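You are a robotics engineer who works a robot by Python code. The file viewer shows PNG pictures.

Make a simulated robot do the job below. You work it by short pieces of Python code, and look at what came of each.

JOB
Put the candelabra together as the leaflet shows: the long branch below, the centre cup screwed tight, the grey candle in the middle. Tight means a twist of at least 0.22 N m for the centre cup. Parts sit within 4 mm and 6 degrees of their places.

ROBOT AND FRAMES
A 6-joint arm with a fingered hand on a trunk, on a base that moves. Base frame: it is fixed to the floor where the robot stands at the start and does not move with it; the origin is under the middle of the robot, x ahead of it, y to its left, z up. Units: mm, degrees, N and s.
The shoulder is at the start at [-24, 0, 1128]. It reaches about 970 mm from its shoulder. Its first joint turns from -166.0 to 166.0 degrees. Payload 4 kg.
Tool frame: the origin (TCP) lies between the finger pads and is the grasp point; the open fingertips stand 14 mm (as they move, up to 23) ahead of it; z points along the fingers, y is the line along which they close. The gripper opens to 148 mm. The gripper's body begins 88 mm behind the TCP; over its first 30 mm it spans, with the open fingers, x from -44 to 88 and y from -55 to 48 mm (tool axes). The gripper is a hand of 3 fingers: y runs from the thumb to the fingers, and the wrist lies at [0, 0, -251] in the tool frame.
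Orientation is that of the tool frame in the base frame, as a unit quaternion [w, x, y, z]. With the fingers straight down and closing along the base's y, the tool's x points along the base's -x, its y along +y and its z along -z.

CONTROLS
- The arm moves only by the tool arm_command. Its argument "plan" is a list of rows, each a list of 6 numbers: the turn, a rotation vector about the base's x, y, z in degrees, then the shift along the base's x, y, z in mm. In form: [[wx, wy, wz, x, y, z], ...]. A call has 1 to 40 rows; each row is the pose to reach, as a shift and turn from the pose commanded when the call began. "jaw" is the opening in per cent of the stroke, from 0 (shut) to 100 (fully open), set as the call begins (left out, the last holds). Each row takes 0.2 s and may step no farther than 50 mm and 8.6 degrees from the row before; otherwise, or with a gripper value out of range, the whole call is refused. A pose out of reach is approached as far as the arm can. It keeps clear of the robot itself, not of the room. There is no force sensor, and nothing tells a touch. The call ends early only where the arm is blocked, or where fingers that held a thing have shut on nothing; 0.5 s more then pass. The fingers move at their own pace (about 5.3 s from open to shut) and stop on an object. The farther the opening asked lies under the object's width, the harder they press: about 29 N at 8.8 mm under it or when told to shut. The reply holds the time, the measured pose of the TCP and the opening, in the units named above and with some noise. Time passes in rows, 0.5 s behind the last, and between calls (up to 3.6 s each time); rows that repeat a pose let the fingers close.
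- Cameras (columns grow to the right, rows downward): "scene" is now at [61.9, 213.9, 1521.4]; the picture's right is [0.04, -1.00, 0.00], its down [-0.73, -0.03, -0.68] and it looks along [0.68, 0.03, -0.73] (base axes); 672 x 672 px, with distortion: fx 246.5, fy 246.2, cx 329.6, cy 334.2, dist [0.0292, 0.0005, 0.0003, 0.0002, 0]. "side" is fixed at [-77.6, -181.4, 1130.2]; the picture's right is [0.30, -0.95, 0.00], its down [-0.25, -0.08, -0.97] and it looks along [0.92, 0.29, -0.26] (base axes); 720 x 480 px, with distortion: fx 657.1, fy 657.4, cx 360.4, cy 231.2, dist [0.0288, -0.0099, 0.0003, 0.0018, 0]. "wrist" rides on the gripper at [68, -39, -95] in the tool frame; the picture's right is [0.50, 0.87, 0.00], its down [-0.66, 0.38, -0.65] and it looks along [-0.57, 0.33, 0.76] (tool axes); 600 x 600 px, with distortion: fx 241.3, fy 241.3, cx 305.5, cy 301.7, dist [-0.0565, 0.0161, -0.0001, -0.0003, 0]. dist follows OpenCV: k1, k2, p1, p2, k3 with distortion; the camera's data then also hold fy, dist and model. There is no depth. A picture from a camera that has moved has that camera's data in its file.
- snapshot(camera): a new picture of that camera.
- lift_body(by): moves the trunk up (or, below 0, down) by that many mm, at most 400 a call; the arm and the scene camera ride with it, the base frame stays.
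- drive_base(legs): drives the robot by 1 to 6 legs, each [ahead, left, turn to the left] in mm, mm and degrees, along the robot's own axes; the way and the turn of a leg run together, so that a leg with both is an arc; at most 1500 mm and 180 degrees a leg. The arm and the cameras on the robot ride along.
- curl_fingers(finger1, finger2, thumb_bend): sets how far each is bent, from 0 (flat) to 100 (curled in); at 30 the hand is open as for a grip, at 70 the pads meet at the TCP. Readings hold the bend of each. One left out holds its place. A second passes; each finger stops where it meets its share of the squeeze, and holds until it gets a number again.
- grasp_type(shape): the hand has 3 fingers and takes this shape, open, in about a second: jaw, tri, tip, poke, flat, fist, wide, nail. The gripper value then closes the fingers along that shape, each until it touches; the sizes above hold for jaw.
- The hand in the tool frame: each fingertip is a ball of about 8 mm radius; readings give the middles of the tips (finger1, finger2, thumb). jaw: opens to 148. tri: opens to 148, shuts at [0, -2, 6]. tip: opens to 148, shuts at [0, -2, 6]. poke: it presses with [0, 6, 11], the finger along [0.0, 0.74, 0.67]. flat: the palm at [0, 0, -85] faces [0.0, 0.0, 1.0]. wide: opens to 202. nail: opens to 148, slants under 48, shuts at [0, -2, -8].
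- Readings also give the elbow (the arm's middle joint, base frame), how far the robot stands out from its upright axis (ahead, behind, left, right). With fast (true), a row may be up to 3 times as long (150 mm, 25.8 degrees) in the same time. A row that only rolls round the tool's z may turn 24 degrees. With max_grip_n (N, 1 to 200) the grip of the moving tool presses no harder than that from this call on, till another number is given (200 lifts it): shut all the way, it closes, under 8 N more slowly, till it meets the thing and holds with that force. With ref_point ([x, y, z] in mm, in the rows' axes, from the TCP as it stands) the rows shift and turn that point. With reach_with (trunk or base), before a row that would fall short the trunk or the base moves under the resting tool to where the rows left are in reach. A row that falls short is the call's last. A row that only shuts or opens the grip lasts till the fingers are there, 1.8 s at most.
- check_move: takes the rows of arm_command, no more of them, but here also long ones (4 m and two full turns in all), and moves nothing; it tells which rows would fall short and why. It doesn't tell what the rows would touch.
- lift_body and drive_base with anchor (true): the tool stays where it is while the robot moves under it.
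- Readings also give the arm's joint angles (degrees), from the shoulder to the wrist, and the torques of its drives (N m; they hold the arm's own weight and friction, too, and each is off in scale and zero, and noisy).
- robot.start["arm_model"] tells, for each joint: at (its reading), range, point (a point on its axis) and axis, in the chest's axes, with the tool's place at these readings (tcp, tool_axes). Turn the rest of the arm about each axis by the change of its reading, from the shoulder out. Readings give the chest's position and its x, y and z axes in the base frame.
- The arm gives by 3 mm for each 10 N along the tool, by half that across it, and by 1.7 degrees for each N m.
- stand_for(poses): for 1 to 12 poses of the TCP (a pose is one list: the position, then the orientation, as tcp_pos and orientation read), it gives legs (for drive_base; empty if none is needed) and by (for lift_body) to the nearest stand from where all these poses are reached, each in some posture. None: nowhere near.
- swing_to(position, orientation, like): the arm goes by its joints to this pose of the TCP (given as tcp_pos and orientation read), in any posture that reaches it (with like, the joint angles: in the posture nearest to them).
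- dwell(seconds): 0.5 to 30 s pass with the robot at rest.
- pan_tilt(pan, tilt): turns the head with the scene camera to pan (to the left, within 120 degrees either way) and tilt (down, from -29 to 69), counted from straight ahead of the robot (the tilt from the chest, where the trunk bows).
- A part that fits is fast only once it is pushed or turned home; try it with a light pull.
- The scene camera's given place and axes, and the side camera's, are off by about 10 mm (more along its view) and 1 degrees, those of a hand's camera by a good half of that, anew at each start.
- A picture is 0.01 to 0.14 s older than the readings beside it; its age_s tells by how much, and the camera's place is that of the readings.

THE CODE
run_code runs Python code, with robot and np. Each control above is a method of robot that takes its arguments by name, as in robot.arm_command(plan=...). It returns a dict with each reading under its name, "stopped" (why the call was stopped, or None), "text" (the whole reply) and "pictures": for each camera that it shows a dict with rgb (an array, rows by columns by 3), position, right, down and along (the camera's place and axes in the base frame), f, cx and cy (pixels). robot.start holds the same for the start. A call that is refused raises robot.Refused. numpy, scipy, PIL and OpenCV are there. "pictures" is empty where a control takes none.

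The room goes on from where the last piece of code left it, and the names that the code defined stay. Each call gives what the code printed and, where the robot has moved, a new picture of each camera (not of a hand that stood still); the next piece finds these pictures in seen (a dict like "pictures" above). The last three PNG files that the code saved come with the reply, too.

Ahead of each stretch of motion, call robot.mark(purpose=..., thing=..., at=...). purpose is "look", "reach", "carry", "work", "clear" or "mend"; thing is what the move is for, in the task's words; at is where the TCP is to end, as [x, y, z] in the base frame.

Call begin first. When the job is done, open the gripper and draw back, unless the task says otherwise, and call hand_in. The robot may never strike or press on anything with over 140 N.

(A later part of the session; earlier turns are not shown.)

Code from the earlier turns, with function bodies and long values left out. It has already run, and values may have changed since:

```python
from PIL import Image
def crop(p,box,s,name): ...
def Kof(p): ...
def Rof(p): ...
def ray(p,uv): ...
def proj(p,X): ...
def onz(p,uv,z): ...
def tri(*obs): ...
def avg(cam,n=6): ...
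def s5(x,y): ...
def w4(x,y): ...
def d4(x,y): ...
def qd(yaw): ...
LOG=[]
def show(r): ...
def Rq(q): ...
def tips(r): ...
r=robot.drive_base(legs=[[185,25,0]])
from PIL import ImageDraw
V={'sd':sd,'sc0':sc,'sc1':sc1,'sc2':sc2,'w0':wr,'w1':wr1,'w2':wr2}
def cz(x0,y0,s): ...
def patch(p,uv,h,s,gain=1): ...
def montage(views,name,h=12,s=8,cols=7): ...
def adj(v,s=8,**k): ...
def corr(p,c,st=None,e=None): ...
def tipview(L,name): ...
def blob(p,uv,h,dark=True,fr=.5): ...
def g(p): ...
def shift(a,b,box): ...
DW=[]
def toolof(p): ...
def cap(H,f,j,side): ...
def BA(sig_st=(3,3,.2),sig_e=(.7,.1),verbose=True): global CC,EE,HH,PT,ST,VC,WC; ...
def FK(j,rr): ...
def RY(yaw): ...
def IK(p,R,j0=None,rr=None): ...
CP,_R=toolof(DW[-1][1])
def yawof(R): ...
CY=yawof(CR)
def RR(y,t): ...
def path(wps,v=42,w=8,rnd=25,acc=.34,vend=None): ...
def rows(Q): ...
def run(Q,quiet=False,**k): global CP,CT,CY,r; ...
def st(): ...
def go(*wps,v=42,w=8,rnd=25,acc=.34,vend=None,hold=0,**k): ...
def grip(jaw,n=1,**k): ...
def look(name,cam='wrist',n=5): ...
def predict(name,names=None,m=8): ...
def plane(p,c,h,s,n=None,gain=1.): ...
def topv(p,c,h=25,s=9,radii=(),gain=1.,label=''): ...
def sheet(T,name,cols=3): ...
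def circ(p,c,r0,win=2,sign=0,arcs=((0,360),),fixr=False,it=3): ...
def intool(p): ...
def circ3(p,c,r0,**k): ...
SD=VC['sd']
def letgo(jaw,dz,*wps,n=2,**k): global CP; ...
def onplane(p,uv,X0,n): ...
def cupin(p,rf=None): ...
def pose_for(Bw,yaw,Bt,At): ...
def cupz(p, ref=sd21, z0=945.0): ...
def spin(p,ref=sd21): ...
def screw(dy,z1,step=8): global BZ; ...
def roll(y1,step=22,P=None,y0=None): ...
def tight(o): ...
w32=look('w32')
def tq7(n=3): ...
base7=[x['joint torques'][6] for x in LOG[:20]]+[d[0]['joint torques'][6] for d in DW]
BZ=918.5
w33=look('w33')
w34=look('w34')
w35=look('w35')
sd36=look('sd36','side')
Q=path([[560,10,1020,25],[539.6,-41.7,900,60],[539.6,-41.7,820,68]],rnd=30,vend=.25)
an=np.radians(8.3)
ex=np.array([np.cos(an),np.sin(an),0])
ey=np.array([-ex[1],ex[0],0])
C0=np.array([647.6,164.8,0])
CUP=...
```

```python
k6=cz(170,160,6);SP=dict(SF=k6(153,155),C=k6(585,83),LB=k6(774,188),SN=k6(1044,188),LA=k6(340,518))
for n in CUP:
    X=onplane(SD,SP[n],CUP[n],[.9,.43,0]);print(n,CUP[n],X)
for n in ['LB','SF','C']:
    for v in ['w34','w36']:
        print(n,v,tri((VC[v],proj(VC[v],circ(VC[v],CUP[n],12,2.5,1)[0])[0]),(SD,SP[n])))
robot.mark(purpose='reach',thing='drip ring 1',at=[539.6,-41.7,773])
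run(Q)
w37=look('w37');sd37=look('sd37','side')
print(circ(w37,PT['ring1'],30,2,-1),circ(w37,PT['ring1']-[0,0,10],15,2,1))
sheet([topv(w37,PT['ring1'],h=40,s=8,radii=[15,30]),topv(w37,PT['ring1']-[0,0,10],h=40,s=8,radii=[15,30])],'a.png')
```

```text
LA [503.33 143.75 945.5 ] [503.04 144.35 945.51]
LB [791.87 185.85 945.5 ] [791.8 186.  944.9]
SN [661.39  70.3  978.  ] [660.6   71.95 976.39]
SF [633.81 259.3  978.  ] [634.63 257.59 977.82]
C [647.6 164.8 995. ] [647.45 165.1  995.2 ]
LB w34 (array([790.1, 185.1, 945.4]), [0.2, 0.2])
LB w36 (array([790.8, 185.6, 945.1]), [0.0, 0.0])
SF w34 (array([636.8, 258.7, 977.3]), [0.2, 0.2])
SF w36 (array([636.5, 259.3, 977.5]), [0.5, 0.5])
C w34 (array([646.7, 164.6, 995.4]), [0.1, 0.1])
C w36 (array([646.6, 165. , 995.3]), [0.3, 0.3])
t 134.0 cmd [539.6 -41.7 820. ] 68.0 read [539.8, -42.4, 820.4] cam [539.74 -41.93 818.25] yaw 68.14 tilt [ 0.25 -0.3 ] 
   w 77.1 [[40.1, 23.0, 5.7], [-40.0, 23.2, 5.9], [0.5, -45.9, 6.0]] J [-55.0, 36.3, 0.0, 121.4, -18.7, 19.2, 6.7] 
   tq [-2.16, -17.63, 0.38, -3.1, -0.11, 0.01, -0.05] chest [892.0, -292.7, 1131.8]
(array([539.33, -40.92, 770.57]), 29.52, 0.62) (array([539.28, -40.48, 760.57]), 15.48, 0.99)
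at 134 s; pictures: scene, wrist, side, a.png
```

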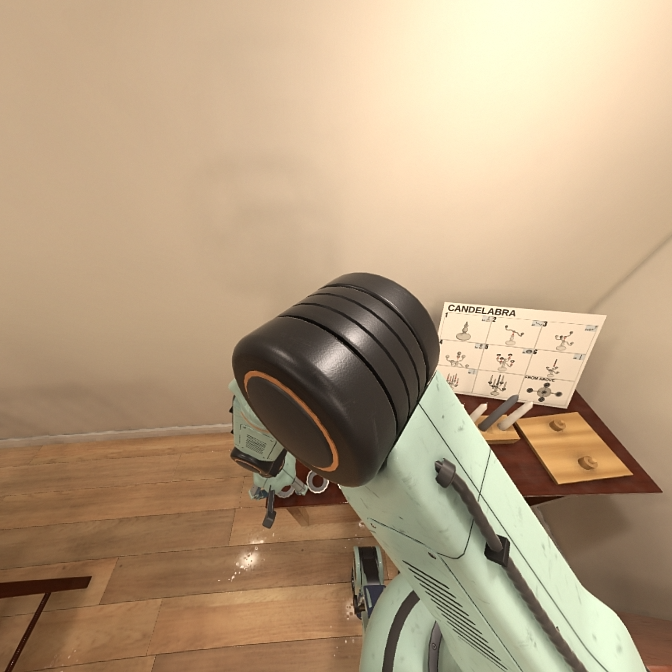

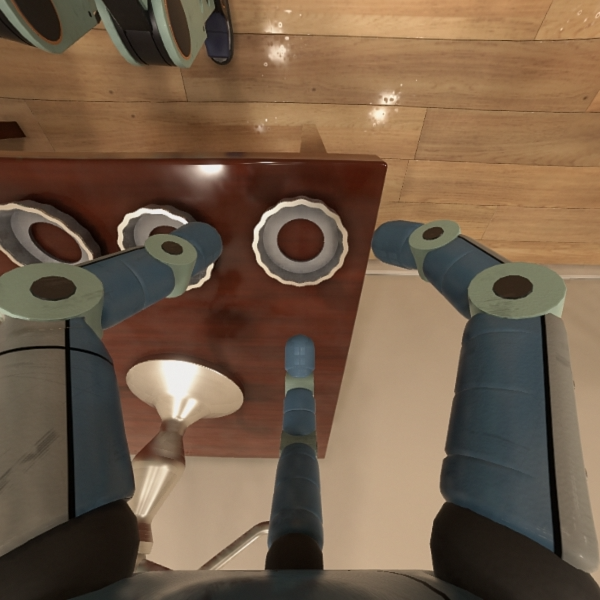

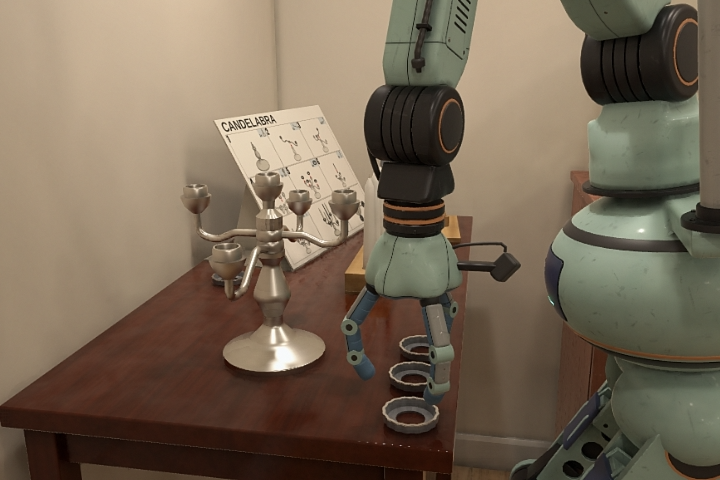

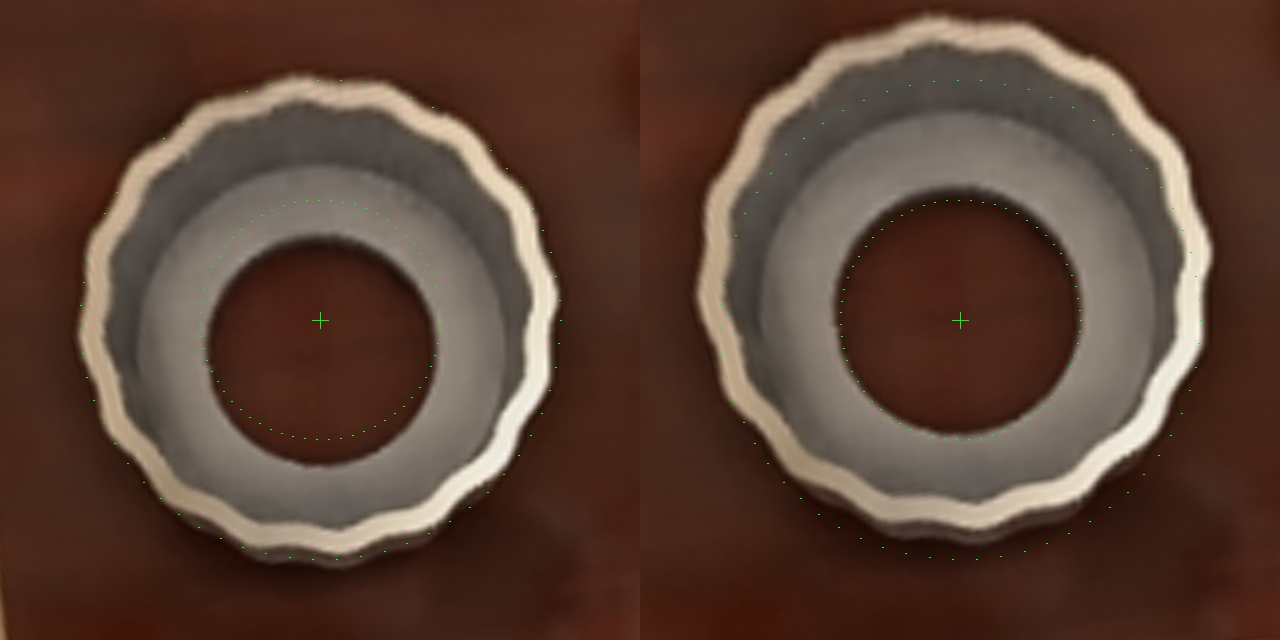

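```python
CUP.update(LA=np.array([503.1,144.4,945.5]),LB=np.array([791.2,185.7,945.2]),SF=np.array([636.6,258.7,977.5]),SN=np.array([658.2,71.1,976.9]),C=np.array([647.2,165.,995.3]))
go([539.4,-41.3,773,68],v=18,vend=.25)
w38=look('w38');print(circ(w38,PT['ring1']-[0,0,9],15.4,2,1))
grip(0,n=2,max_grip_n=12)
w39=look('w39');print(circ(w39,PT['ring1']-[0,0,9],15.4,2,1))
robot.mark(purpose='carry',thing='drip ring 1',at=[503,144,948])
go([539.4,-41.3,830,68],v=25)
w40=look('w40');sd40=look('sd40','side')
sheet([patch(x,(299,290),100,2.5) for x in (w38,w39,w40)],'a.png');crop(sd40,(340,310,480,430),7,'b.png')
```

```text
t 135.9 cmd [539.4 -41.3 773. ] 68.0 read [538.8, -42.3, 774.4] cam [539.98 -41.76 774.2 ] yaw 67.92 tilt [-0.22 -0.1 ] 
   w 77.0 [[40.1, 23.0, 5.7], [-40.0, 23.2, 5.9], [0.5, -45.9, 6.0]] J [-54.2, 42.9, 0.0, 120.0, -25.5, 13.8, 13.1] 
   tq [-1.53, -15.77, 0.63, -2.11, -0.12, -0.14, -0.07] chest [892.4, -292.9, 1131.8]
(array([539.71, -40.59, 761.57]), 15.52, 1.0)
!! stopped in row 2: the held thing left the tool; the commanded pose is now the measured one []
t 140.0 cmd [539.1 -42.  772.8] 68.08 read [539.1, -42.0, 772.8] cam [539.48 -41.49 774.07] yaw 68.10 tilt [ 0.05 -0.16] 
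   w 19.1 [[16.2, 9.6, 0.8], [-17.0, 10.6, 1.4], [0.2, 6.4, -1.3]] J [-54.2, 43.2, 0.0, 119.8, -25.5, 13.9, 13.1] 
   tq [-2.54, -17.8, 0.74, -3.0, -0.05, 0.04, -0.13] chest [892.1, -292.8, 1131.8]
(array([539.07, -40.77, 761.57]), 15.33, 0.44)
t 141.7 cmd [539.4 -41.3 830. ] 68.0 read [540.2, -42.3, 829.5] cam [540.4  -40.51 830.28] yaw 68.04 tilt [-0.1  -0.18] 
   w 0.0 [[7.7, 3.9, 8.5], [-7.9, 5.9, 7.1], [0.1, -6.5, 5.4]] J [-55.0, 34.7, 0.0, 121.9, -17.9, 20.0, 5.9] 
   tq [-1.79, -16.23, 0.49, -3.68, 0.01, 0.09, -0.24] chest [892.2, -292.8, 1131.8]
at 142 s; pictures: scene, wrist, side, a.png, b.png
```

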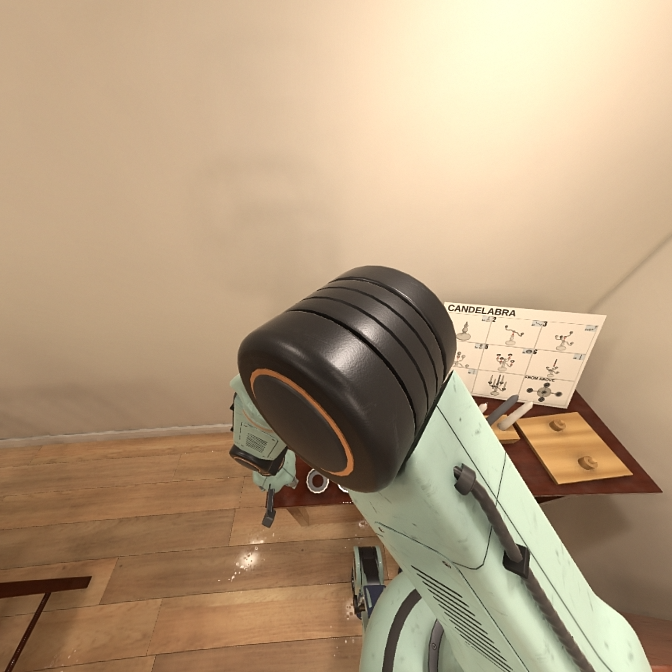

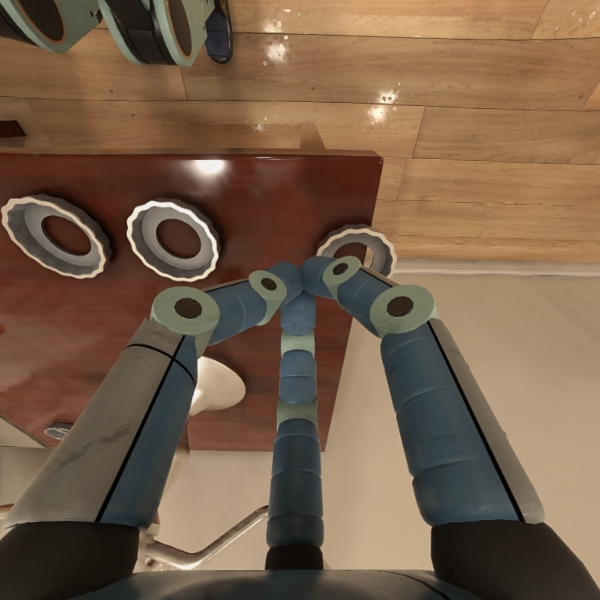

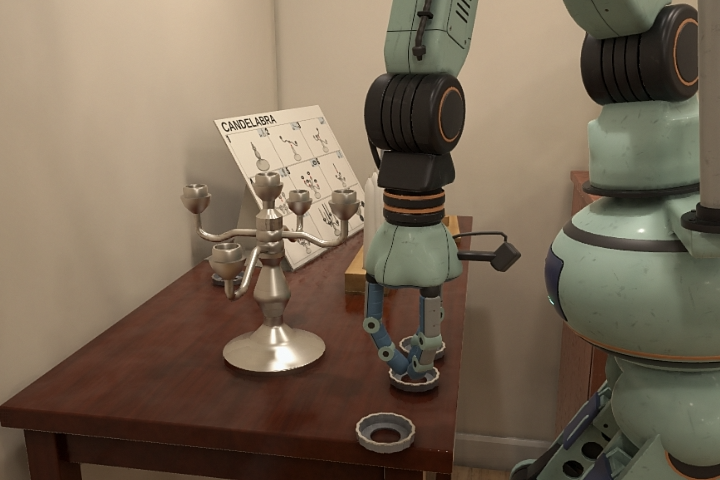

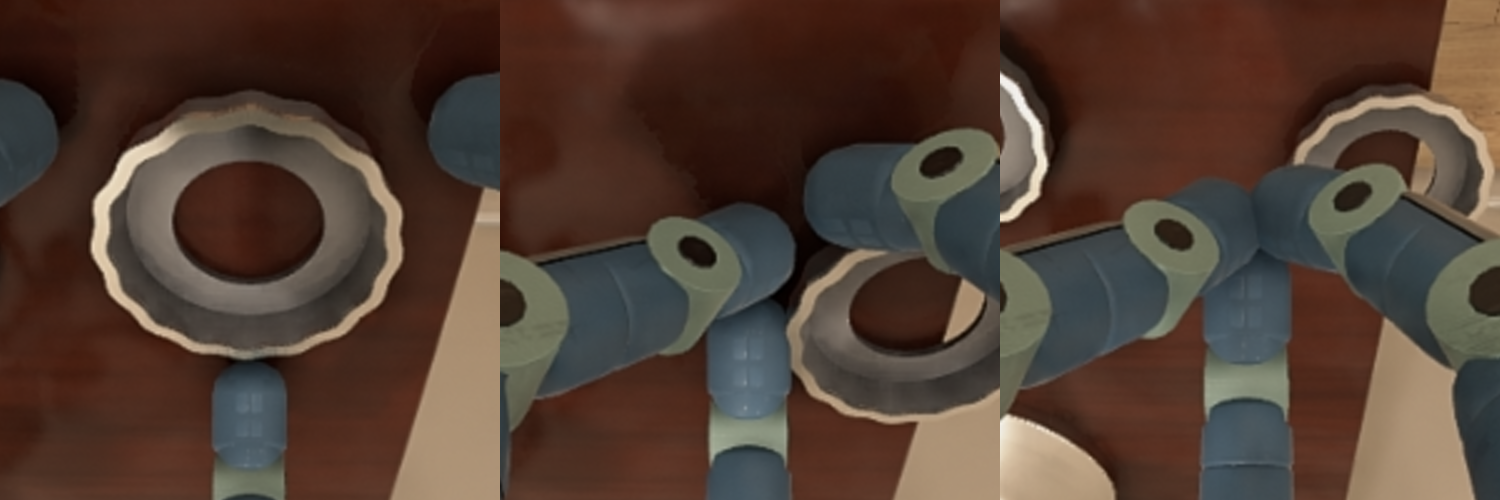

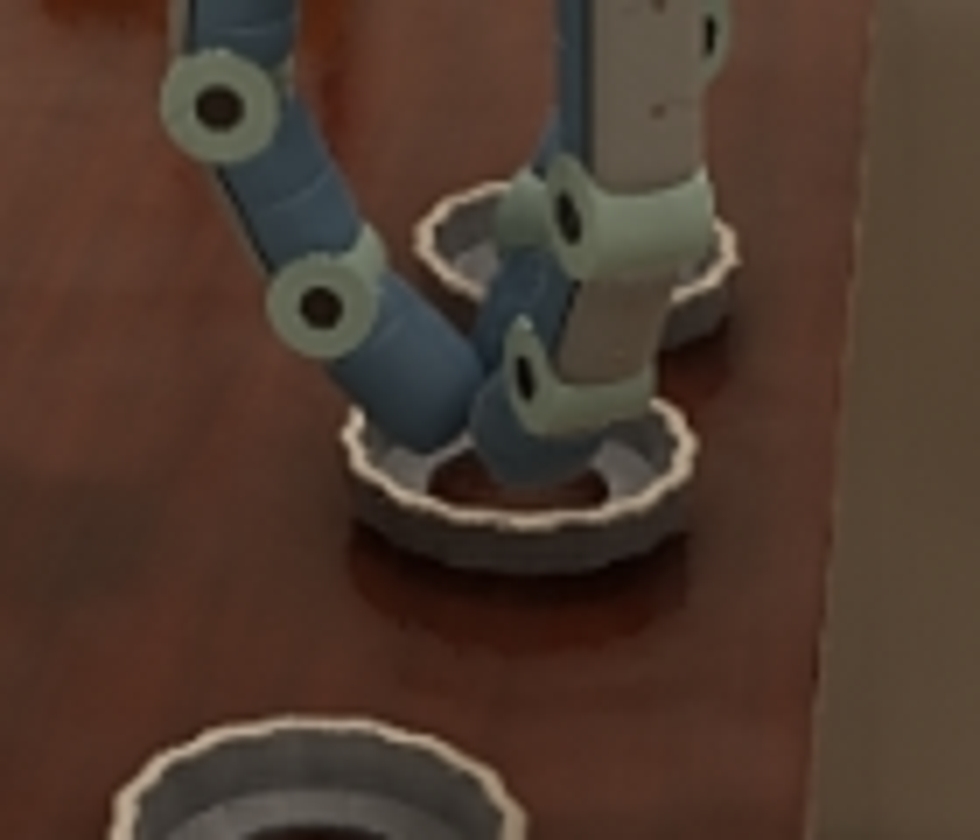

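```python
X=onz(SD,(340+320/7-.5,428.5),770.6);print(X,onz(w40,(357,259),770.6))
c=circ(w39,X,29.6,3,-1,arcs=((20,160),));print(c,circ(w40,X,29.6,3,-1,arcs=((190,360),)))
X=c[0] if np.linalg.norm(c[0]-X)<4 else X
robot.mark(purpose='mend',thing='drip ring 1',at=[float(X[0]),float(X[1]),772])
go([X[0],X[1],815,68],v=4,acc=.6,hold=1,jaw=52,max_grip_n=200)
w41=look('w41');sd41=look('sd41','side')
c1=circ(w41,X,29.6,2.5,-1);c2_=circ(w41,c1[0]-[0,0,9],15.4,2,0);print(c1,c2_)
sheet([topv(w41,c1[0],h=40,s=8,radii=[30])],'a.png')
```

```text
[498.81 -25.47 770.6 ] [498.21 -29.96 770.6 ]
(array([500.29, -16.96, 770.6 ]), 25.01, 0.32) (array([498.55, -22.73, 770.6 ]), 29.96, 0.53)
t 144.7 cmd [498.81 -25.47 815.  ] 68.0 read [498.9, -26.0, 815.2] cam [499.47 -24.98 814.18] yaw 68.06 tilt [ 0.08 -0.22] 
   w 76.7 [[39.6, 22.6, 5.5], [-40.1, 23.6, 5.9], [-0.3, -45.8, 5.3]] J [-55.9, 40.1, 0.0, 113.0, -15.3, 23.6, 4.0] 
   tq [-1.96, -18.82, 0.7, -3.89, -0.23, -0.07, -0.13] chest [892.0, -292.8, 1131.8]
(array([499.29, -23.86, 770.6 ]), 29.59, 0.51) (array([499.13, -23.85, 761.6 ]), 15.49, 0.98)
at 145 s; pictures: scene, wrist, side, a.png
```

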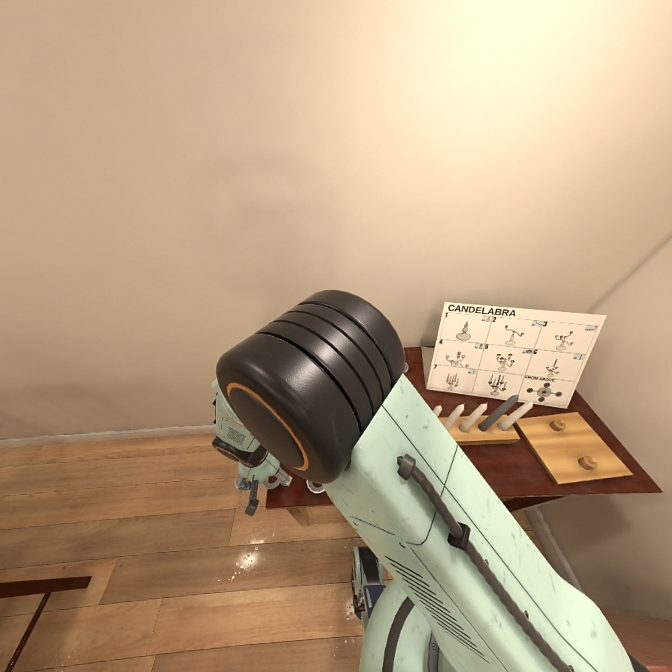

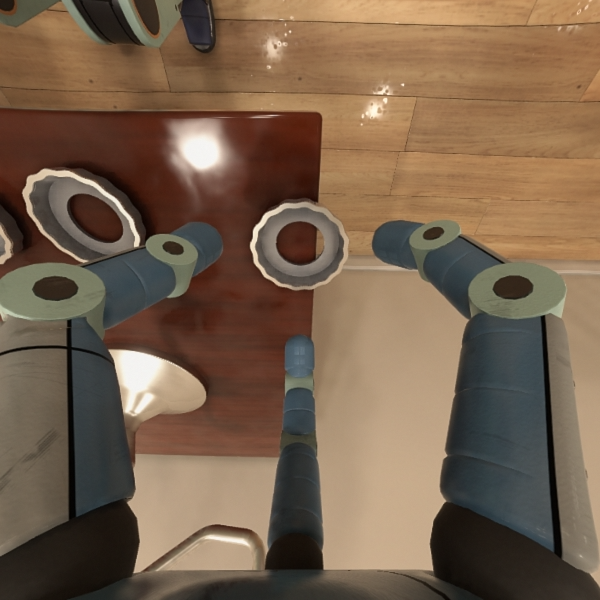

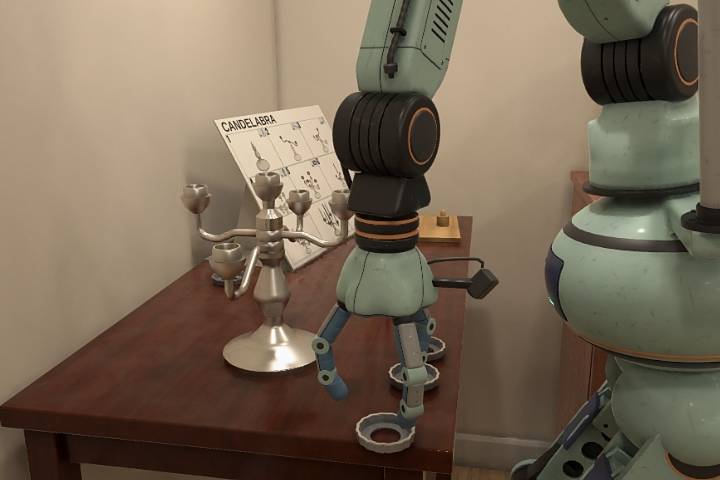

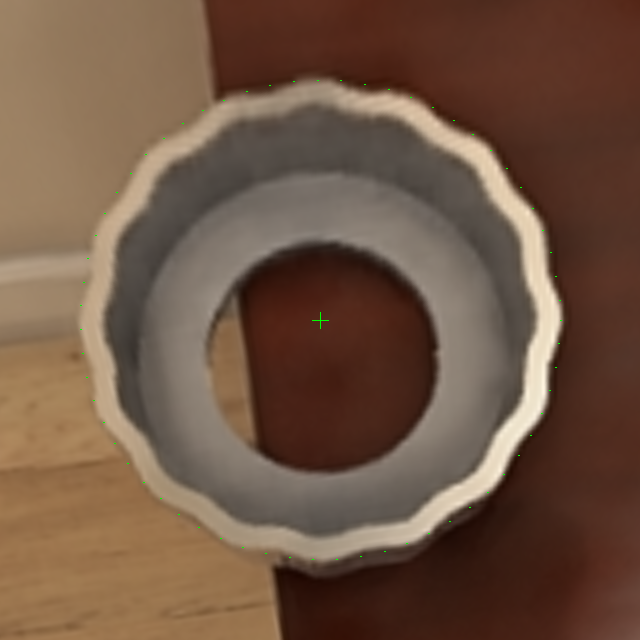

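```python
go([498.7,-24.3,785,-52],[498.7,-24.3,772,-52],v=10,w=8.4,rnd=3,acc=.5)
w42=look('w42');c1=circ(w42,[499,-24,770.6],29.6,2.5,-1);print(c1,circ(w42,c1[0]-[0,0,9],15.4,2,0))
grip(37.5,n=1)
w43=look('w43');sd43=look('sd43','side');print(circ(w43,c1[0]-[0,0,9],15.4,2,0))
sheet([patch(x,(299,290),110,3) for x in (w42,w43)],'a.png');crop(sd43,(320,350,460,470),7,'b.png')
```

```text
t 148.2 cmd [498.7 -24.3 772. ] -52.0 read [498.2, -22.8, 774.5] cam [499.   -23.9  774.15] yaw -52.34 tilt [ 0.23 -0.12] 
   w 76.4 [[39.6, 22.6, 5.5], [-40.1, 23.6, 5.9], [-0.3, -45.8, 5.3]] J [-55.3, 45.7, 0.0, 111.1, -18.5, 20.2, 127.2] 
   tq [-2.2, -15.0, 0.71, -1.99, 0.01, -0.14, -0.17] chest [892.2, -292.9, 1131.9]
(array([499.53, -25.41, 770.6 ]), 29.78, 0.56) (array([499.59, -25.52, 761.6 ]), 15.5, 1.0)
t 149.3 cmd [498.7 -24.3 772. ] -52.0 read [499.6, -24.9, 773.0] cam [498.92 -22.8  772.55] yaw -52.38 tilt [ 0.32 -0.08] 
   w 57.6 [[27.8, 16.8, 3.7], [-29.2, 15.8, 5.6], [-0.4, -34.3, 5.5]] J [-55.3, 45.9, 0.0, 111.0, -18.5, 20.2, 127.2] 
   tq [-2.17, -16.8, 0.54, -2.78, -0.14, 0.01, -0.15] chest [892.3, -293.0, 1131.8]
(array([498.61, -24.  , 761.6 ]), 15.57, 1.0)
at 149 s; pictures: scene, wrist, side, a.png, b.png
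```

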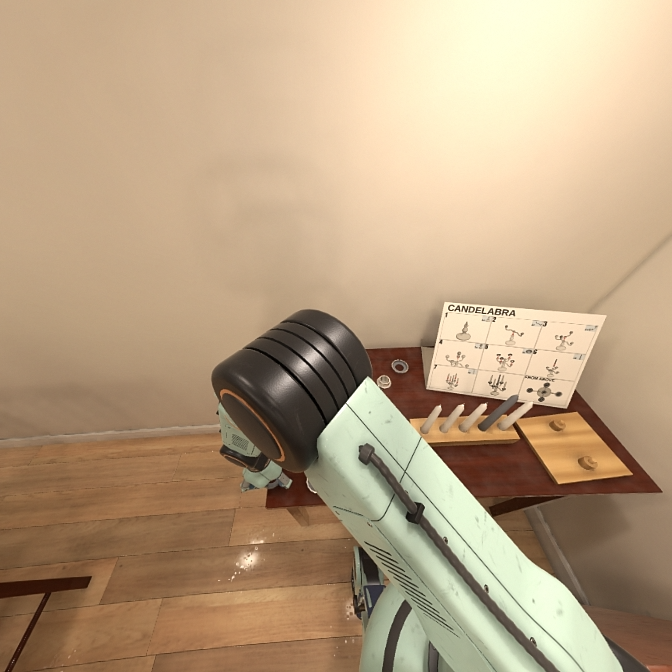

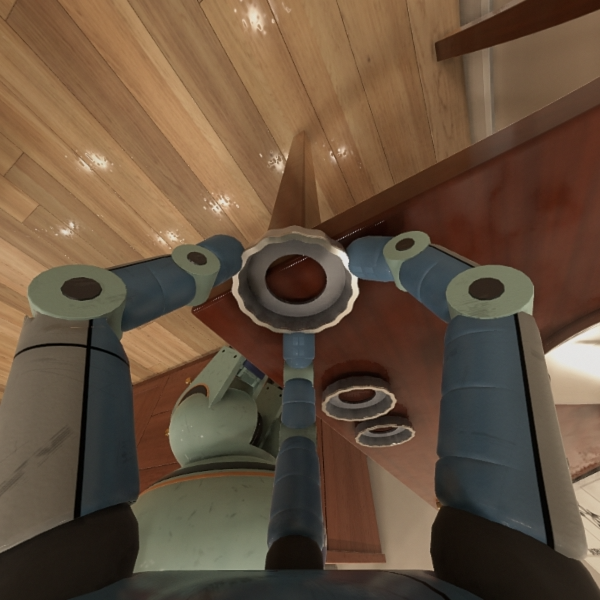

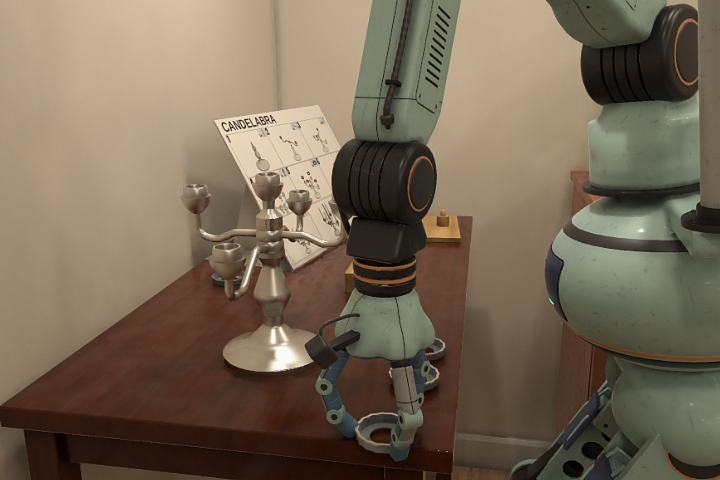

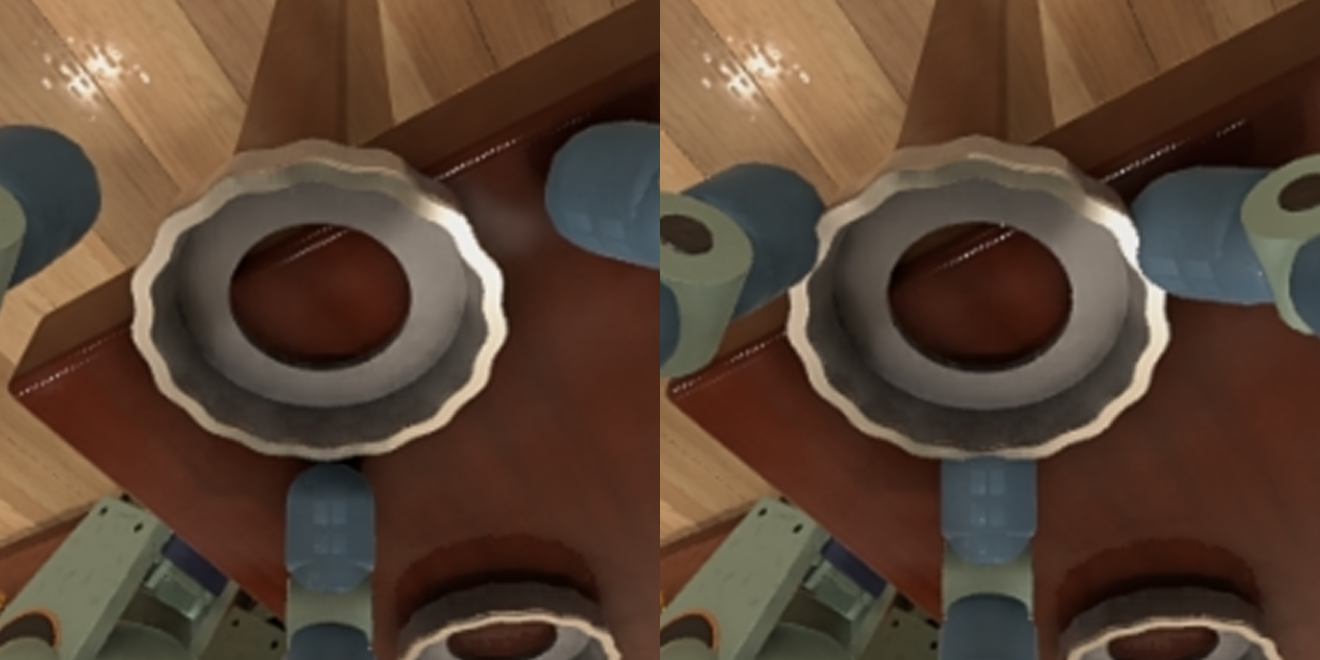

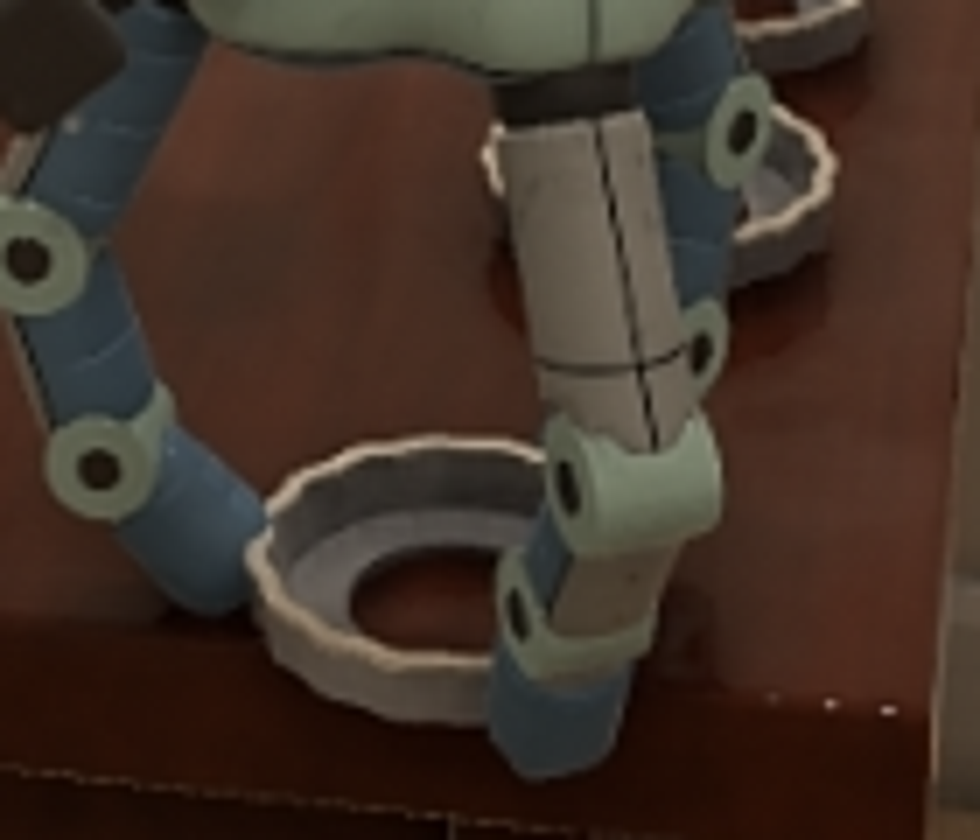

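```python
robot.mark(purpose='carry',thing='drip ring 1',at=[503,144,948])
go([500,-24,776],[525,-12,792],v=12,rnd=3)
w44=look('w44');sd44=look('sd44','side')
def ringin(p):
    t=toolof(corr(p,np.zeros(6)))[0];c=circ(p,CP-[0,0,11.5],15.5,2.5,0);c3=circ3(p,c[0],15.5,win=1.5);return c,c3
print(ringin(w44))
sheet([patch(x,(299,290),110,3) for x in (w43,w44)],'a.png');crop(sd44,(310,320,450,440),7,'b.png')
```

```text
t 150.8 cmd [525. -12. 792.] -52.0 read [525.2, -12.6, 792.8] cam [524.45 -11.79 792.13] yaw -52.22 tilt [ 0.29 -0.14] 
   w 57.1 [[30.3, 17.7, 4.7], [-29.6, 16.8, 5.4], [-0.6, -35.9, 5.0]] J [-52.5, 41.9, 0.0, 114.9, -17.9, 19.8, 123.6] 
   tq [-1.29, -18.38, 0.44, -3.61, -0.12, 0.04, -0.21] chest [892.0, -292.8, 1131.8]
((array([524.02, -12.85, 780.5 ]), 15.54, 0.99), (array([523.85, -12.78, 780.75]), 0.99))
at 151 s; pictures: scene, wrist, side, a.png, b.png
```

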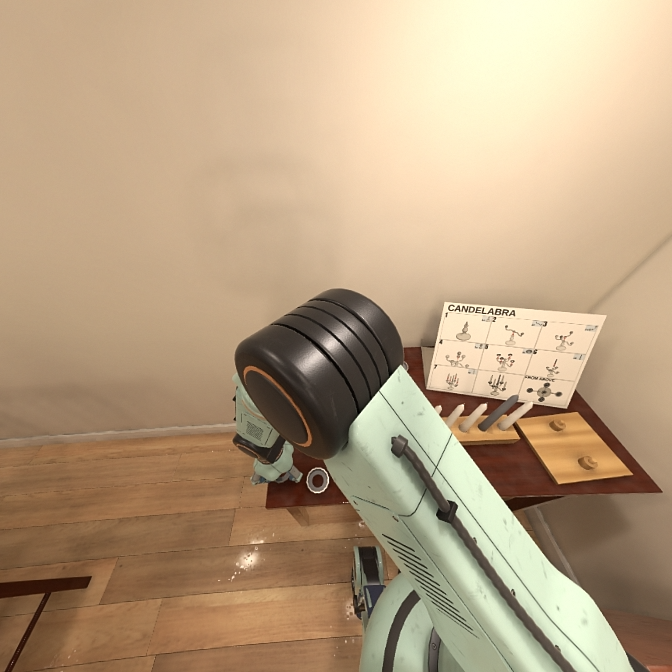

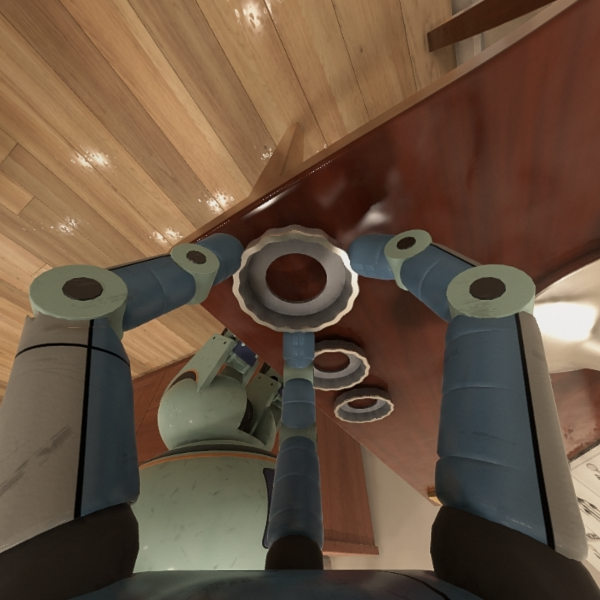

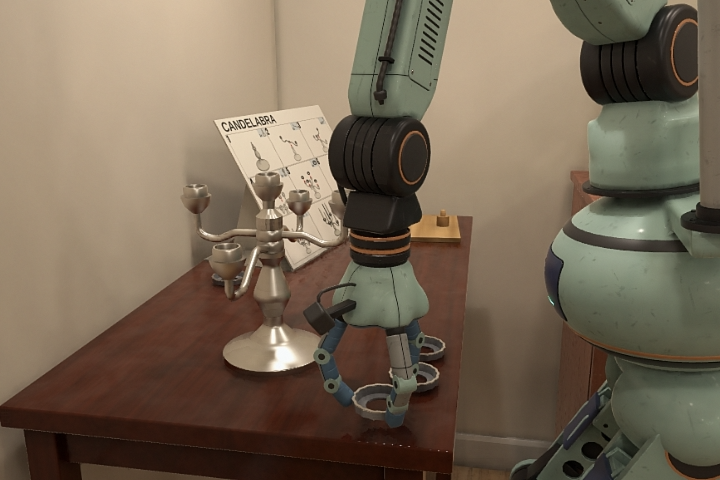

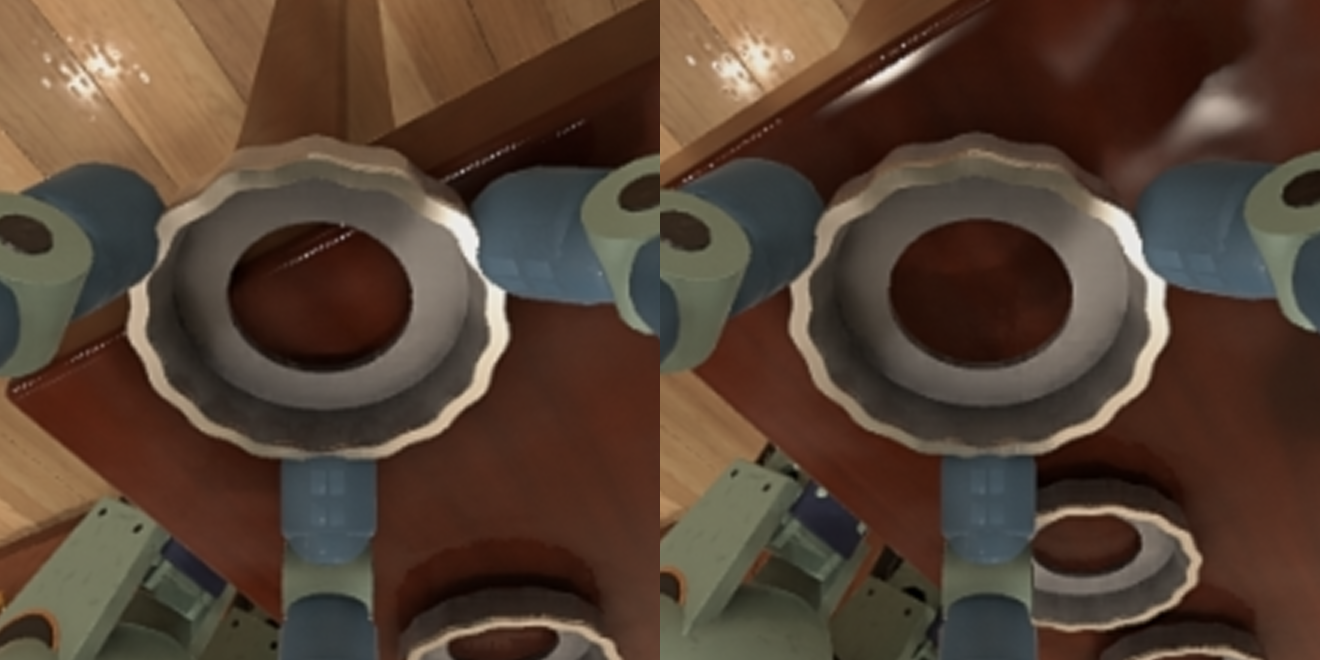

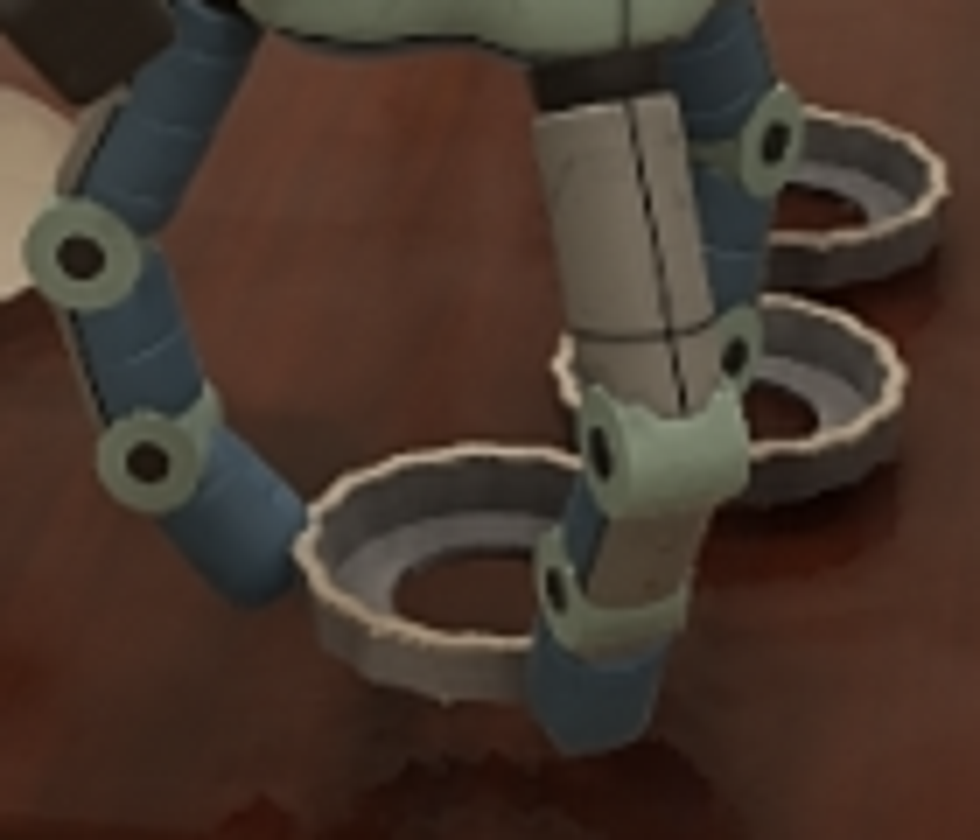

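```python
def ringoff(name):
    p=VC[name];t,R=toolof(V[name]);c=circ(p,t-[0,0,11.5],15.5,2.5,0);c3,q=circ3(p,c[0],15.5,win=1.5);print('ring in hand',c3-t,q,c[1:]);return R.T@(c3-t)
def overcup(n,RO,yaw,h): return np.r_[(CUP[n]-RY(yaw).apply(RO))[:2],CUP[n][2]+h,yaw]
def ringcheck(n,name):
    w=look(name);s=look('s'+name,'side');t,R=toolof(V[name]);rc=t+R@RO;far=CY+30
    c=circ(w,CUP[n],11.9,2,1,arcs=((far-75,far+75),),fixr=True);c2=circ(w,CUP[n],13.85,1.2,-1,arcs=((far-60,far+60),),fixr=True)
    print('ring',rc,circ(w,rc,15.5,1.5,0),'\ncup',CUP[n],c,c2)
    uv=proj(SD,CUP[n]+[0,0,8])[0];im=Image.fromarray(patch(s,uv,40,8,1.2));d=ImageDraw.Draw(im)
    for X,rad,col in [(np.r_[CUP[n][:2],rc[2]+9],29.7,(255,0,0)),(CUP[n],13.9,(0,255,0))]:
        A=np.arange(0,6.28,.06)
        for u in (proj(SD,X+rad*np.c_[np.cos(A),np.sin(A),0*A])-uv)*8+320:d.ellipse([u[0]-.7,u[1]-.7,u[0]+.7,u[1]+.7],fill=col)
    sheet([topv(w,np.r_[rc[:2],CUP[n][2]],h=32,s=10,radii=[11.9,13.9]),np.array(im)],'a.png')
RO=ringoff('w44');H=overcup('LA',RO,68,21)
go([525,0,930,0],[512,80,1005,45],[H[0],H[1],995,68],H,v=36,rnd=18,acc=.25,vend=.2)
ringcheck('LA','w45')
```

```text
ring in hand [ -0.56  -1.   -11.44] 0.99 (15.51, 0.99)
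t 155.1 cmd [501.95 144.45 966.5 ] 68.0 read [503.0, 143.0, 966.9] cam [501.58 144.09 966.33] yaw 68.09 tilt [-0.02 -0.36] 
   w 57.4 [[30.3, 17.7, 4.7], [-30.3, 15.8, 4.7], [-0.6, -35.9, 5.0]] J [-42.4, 33.3, 0.0, 88.2, -6.1, 53.4, -20.0] 
   tq [-2.33, -19.58, 0.93, -6.06, -0.13, -0.11, -0.07] chest [892.1, -292.8, 1131.8]
ring [502.73 143.98 954.89] (array([503.15, 143.82, 954.89]), 15.41, 0.79) 
cup [503.1 144.4 945.5] (array([501.74, 144.09, 945.5 ]), 11.9, 0.74) (array([502.91, 144.13, 945.5 ]), 13.85, 1.0)
at 155 s; pictures: scene, wrist, side, a.png
```

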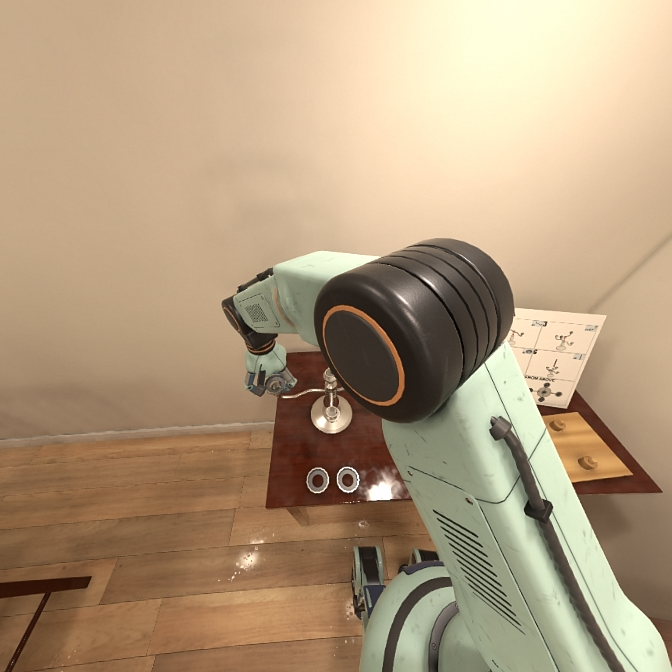

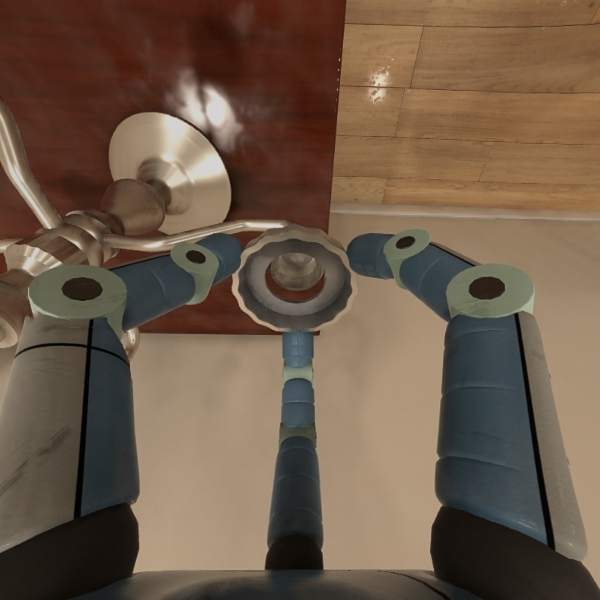

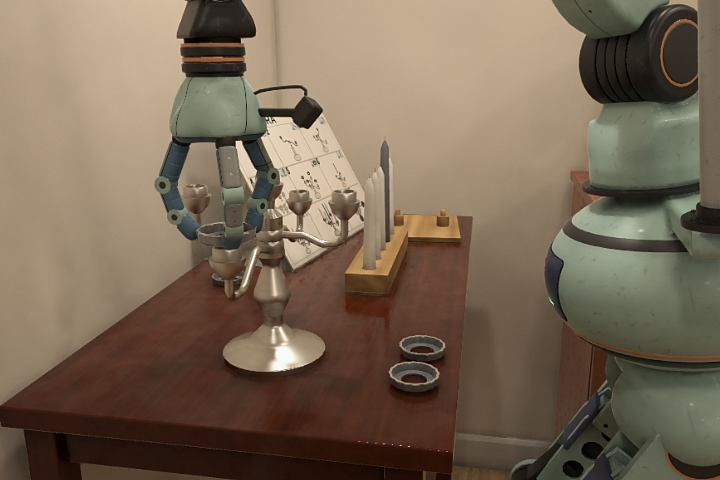

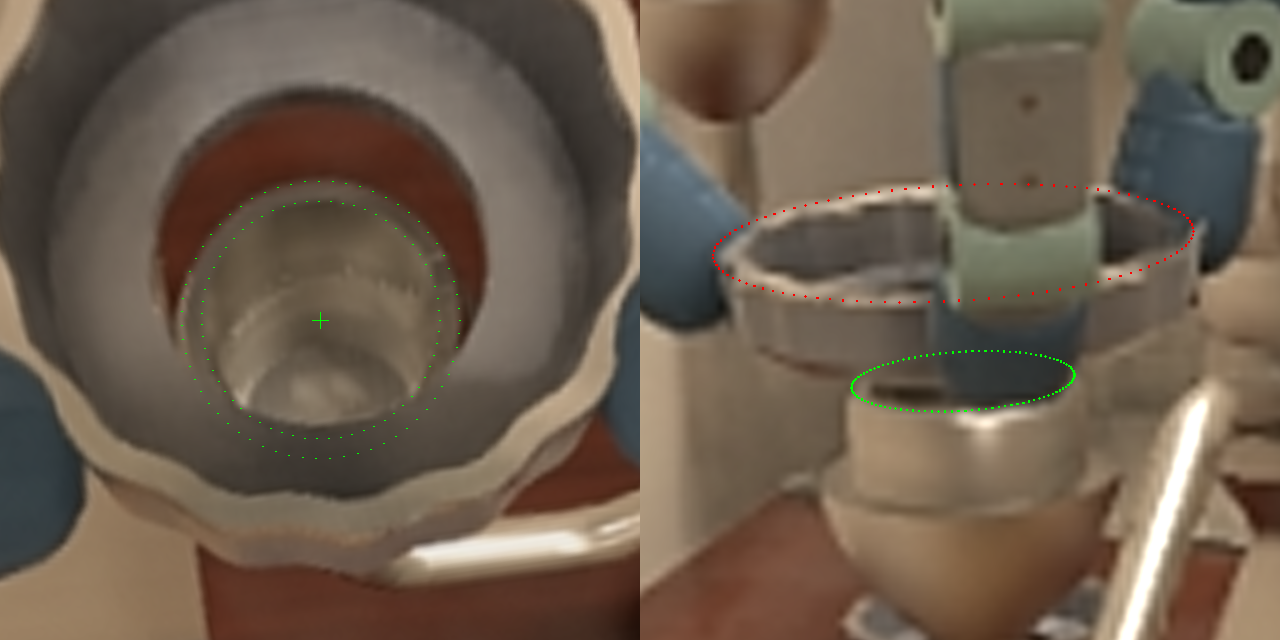

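```python
go([CP[0]-.2,CP[1]+.35,961],[CP[0]-.2,CP[1]+.35,947.3],v=6,rnd=1,acc=.5)
def seat(n,name):
    w=look(name);s=look('s'+name,'side');t,R=toolof(V[name]);rc=t+R@RO
    print('cup',circ(w,CUP[n],11.9,2,1),'ring plate top z',rc[2],'cup top -',CUP[n][2]-rc[2],'foot',shift(sd36,s,(215,320,335,380)))
    sheet([patch(w,(299,290),80,4),patch(s,proj(SD,CUP[n])[0],40,8,1.2)],'a.png')
seat('LA','w46')
```

```text
t 156.6 cmd [501.75 144.8  947.3 ] 68.0 read [502.5, 144.6, 947.3] cam [503.61 145.99 946.88] yaw 68.02 tilt [ 0.19 -0.36] 
   w 57.0 [[30.3, 15.5, 5.0], [-30.3, 15.8, 4.7], [-0.6, -35.9, 5.0]] J [-42.2, 34.9, 0.0, 88.8, -6.3, 51.2, -19.8] 
   tq [-1.85, -19.75, 0.31, -5.62, -0.08, -0.06, -0.14] chest [892.1, -292.8, 1131.8]
cup (array([505.39, 144.81, 945.5 ]), 11.8, 0.98) ring plate top z 935.4440954992305 cup top - 10.055904500769543 foot [0.14 0.  ]
at 157 s; pictures: scene, wrist, side, a.png
```

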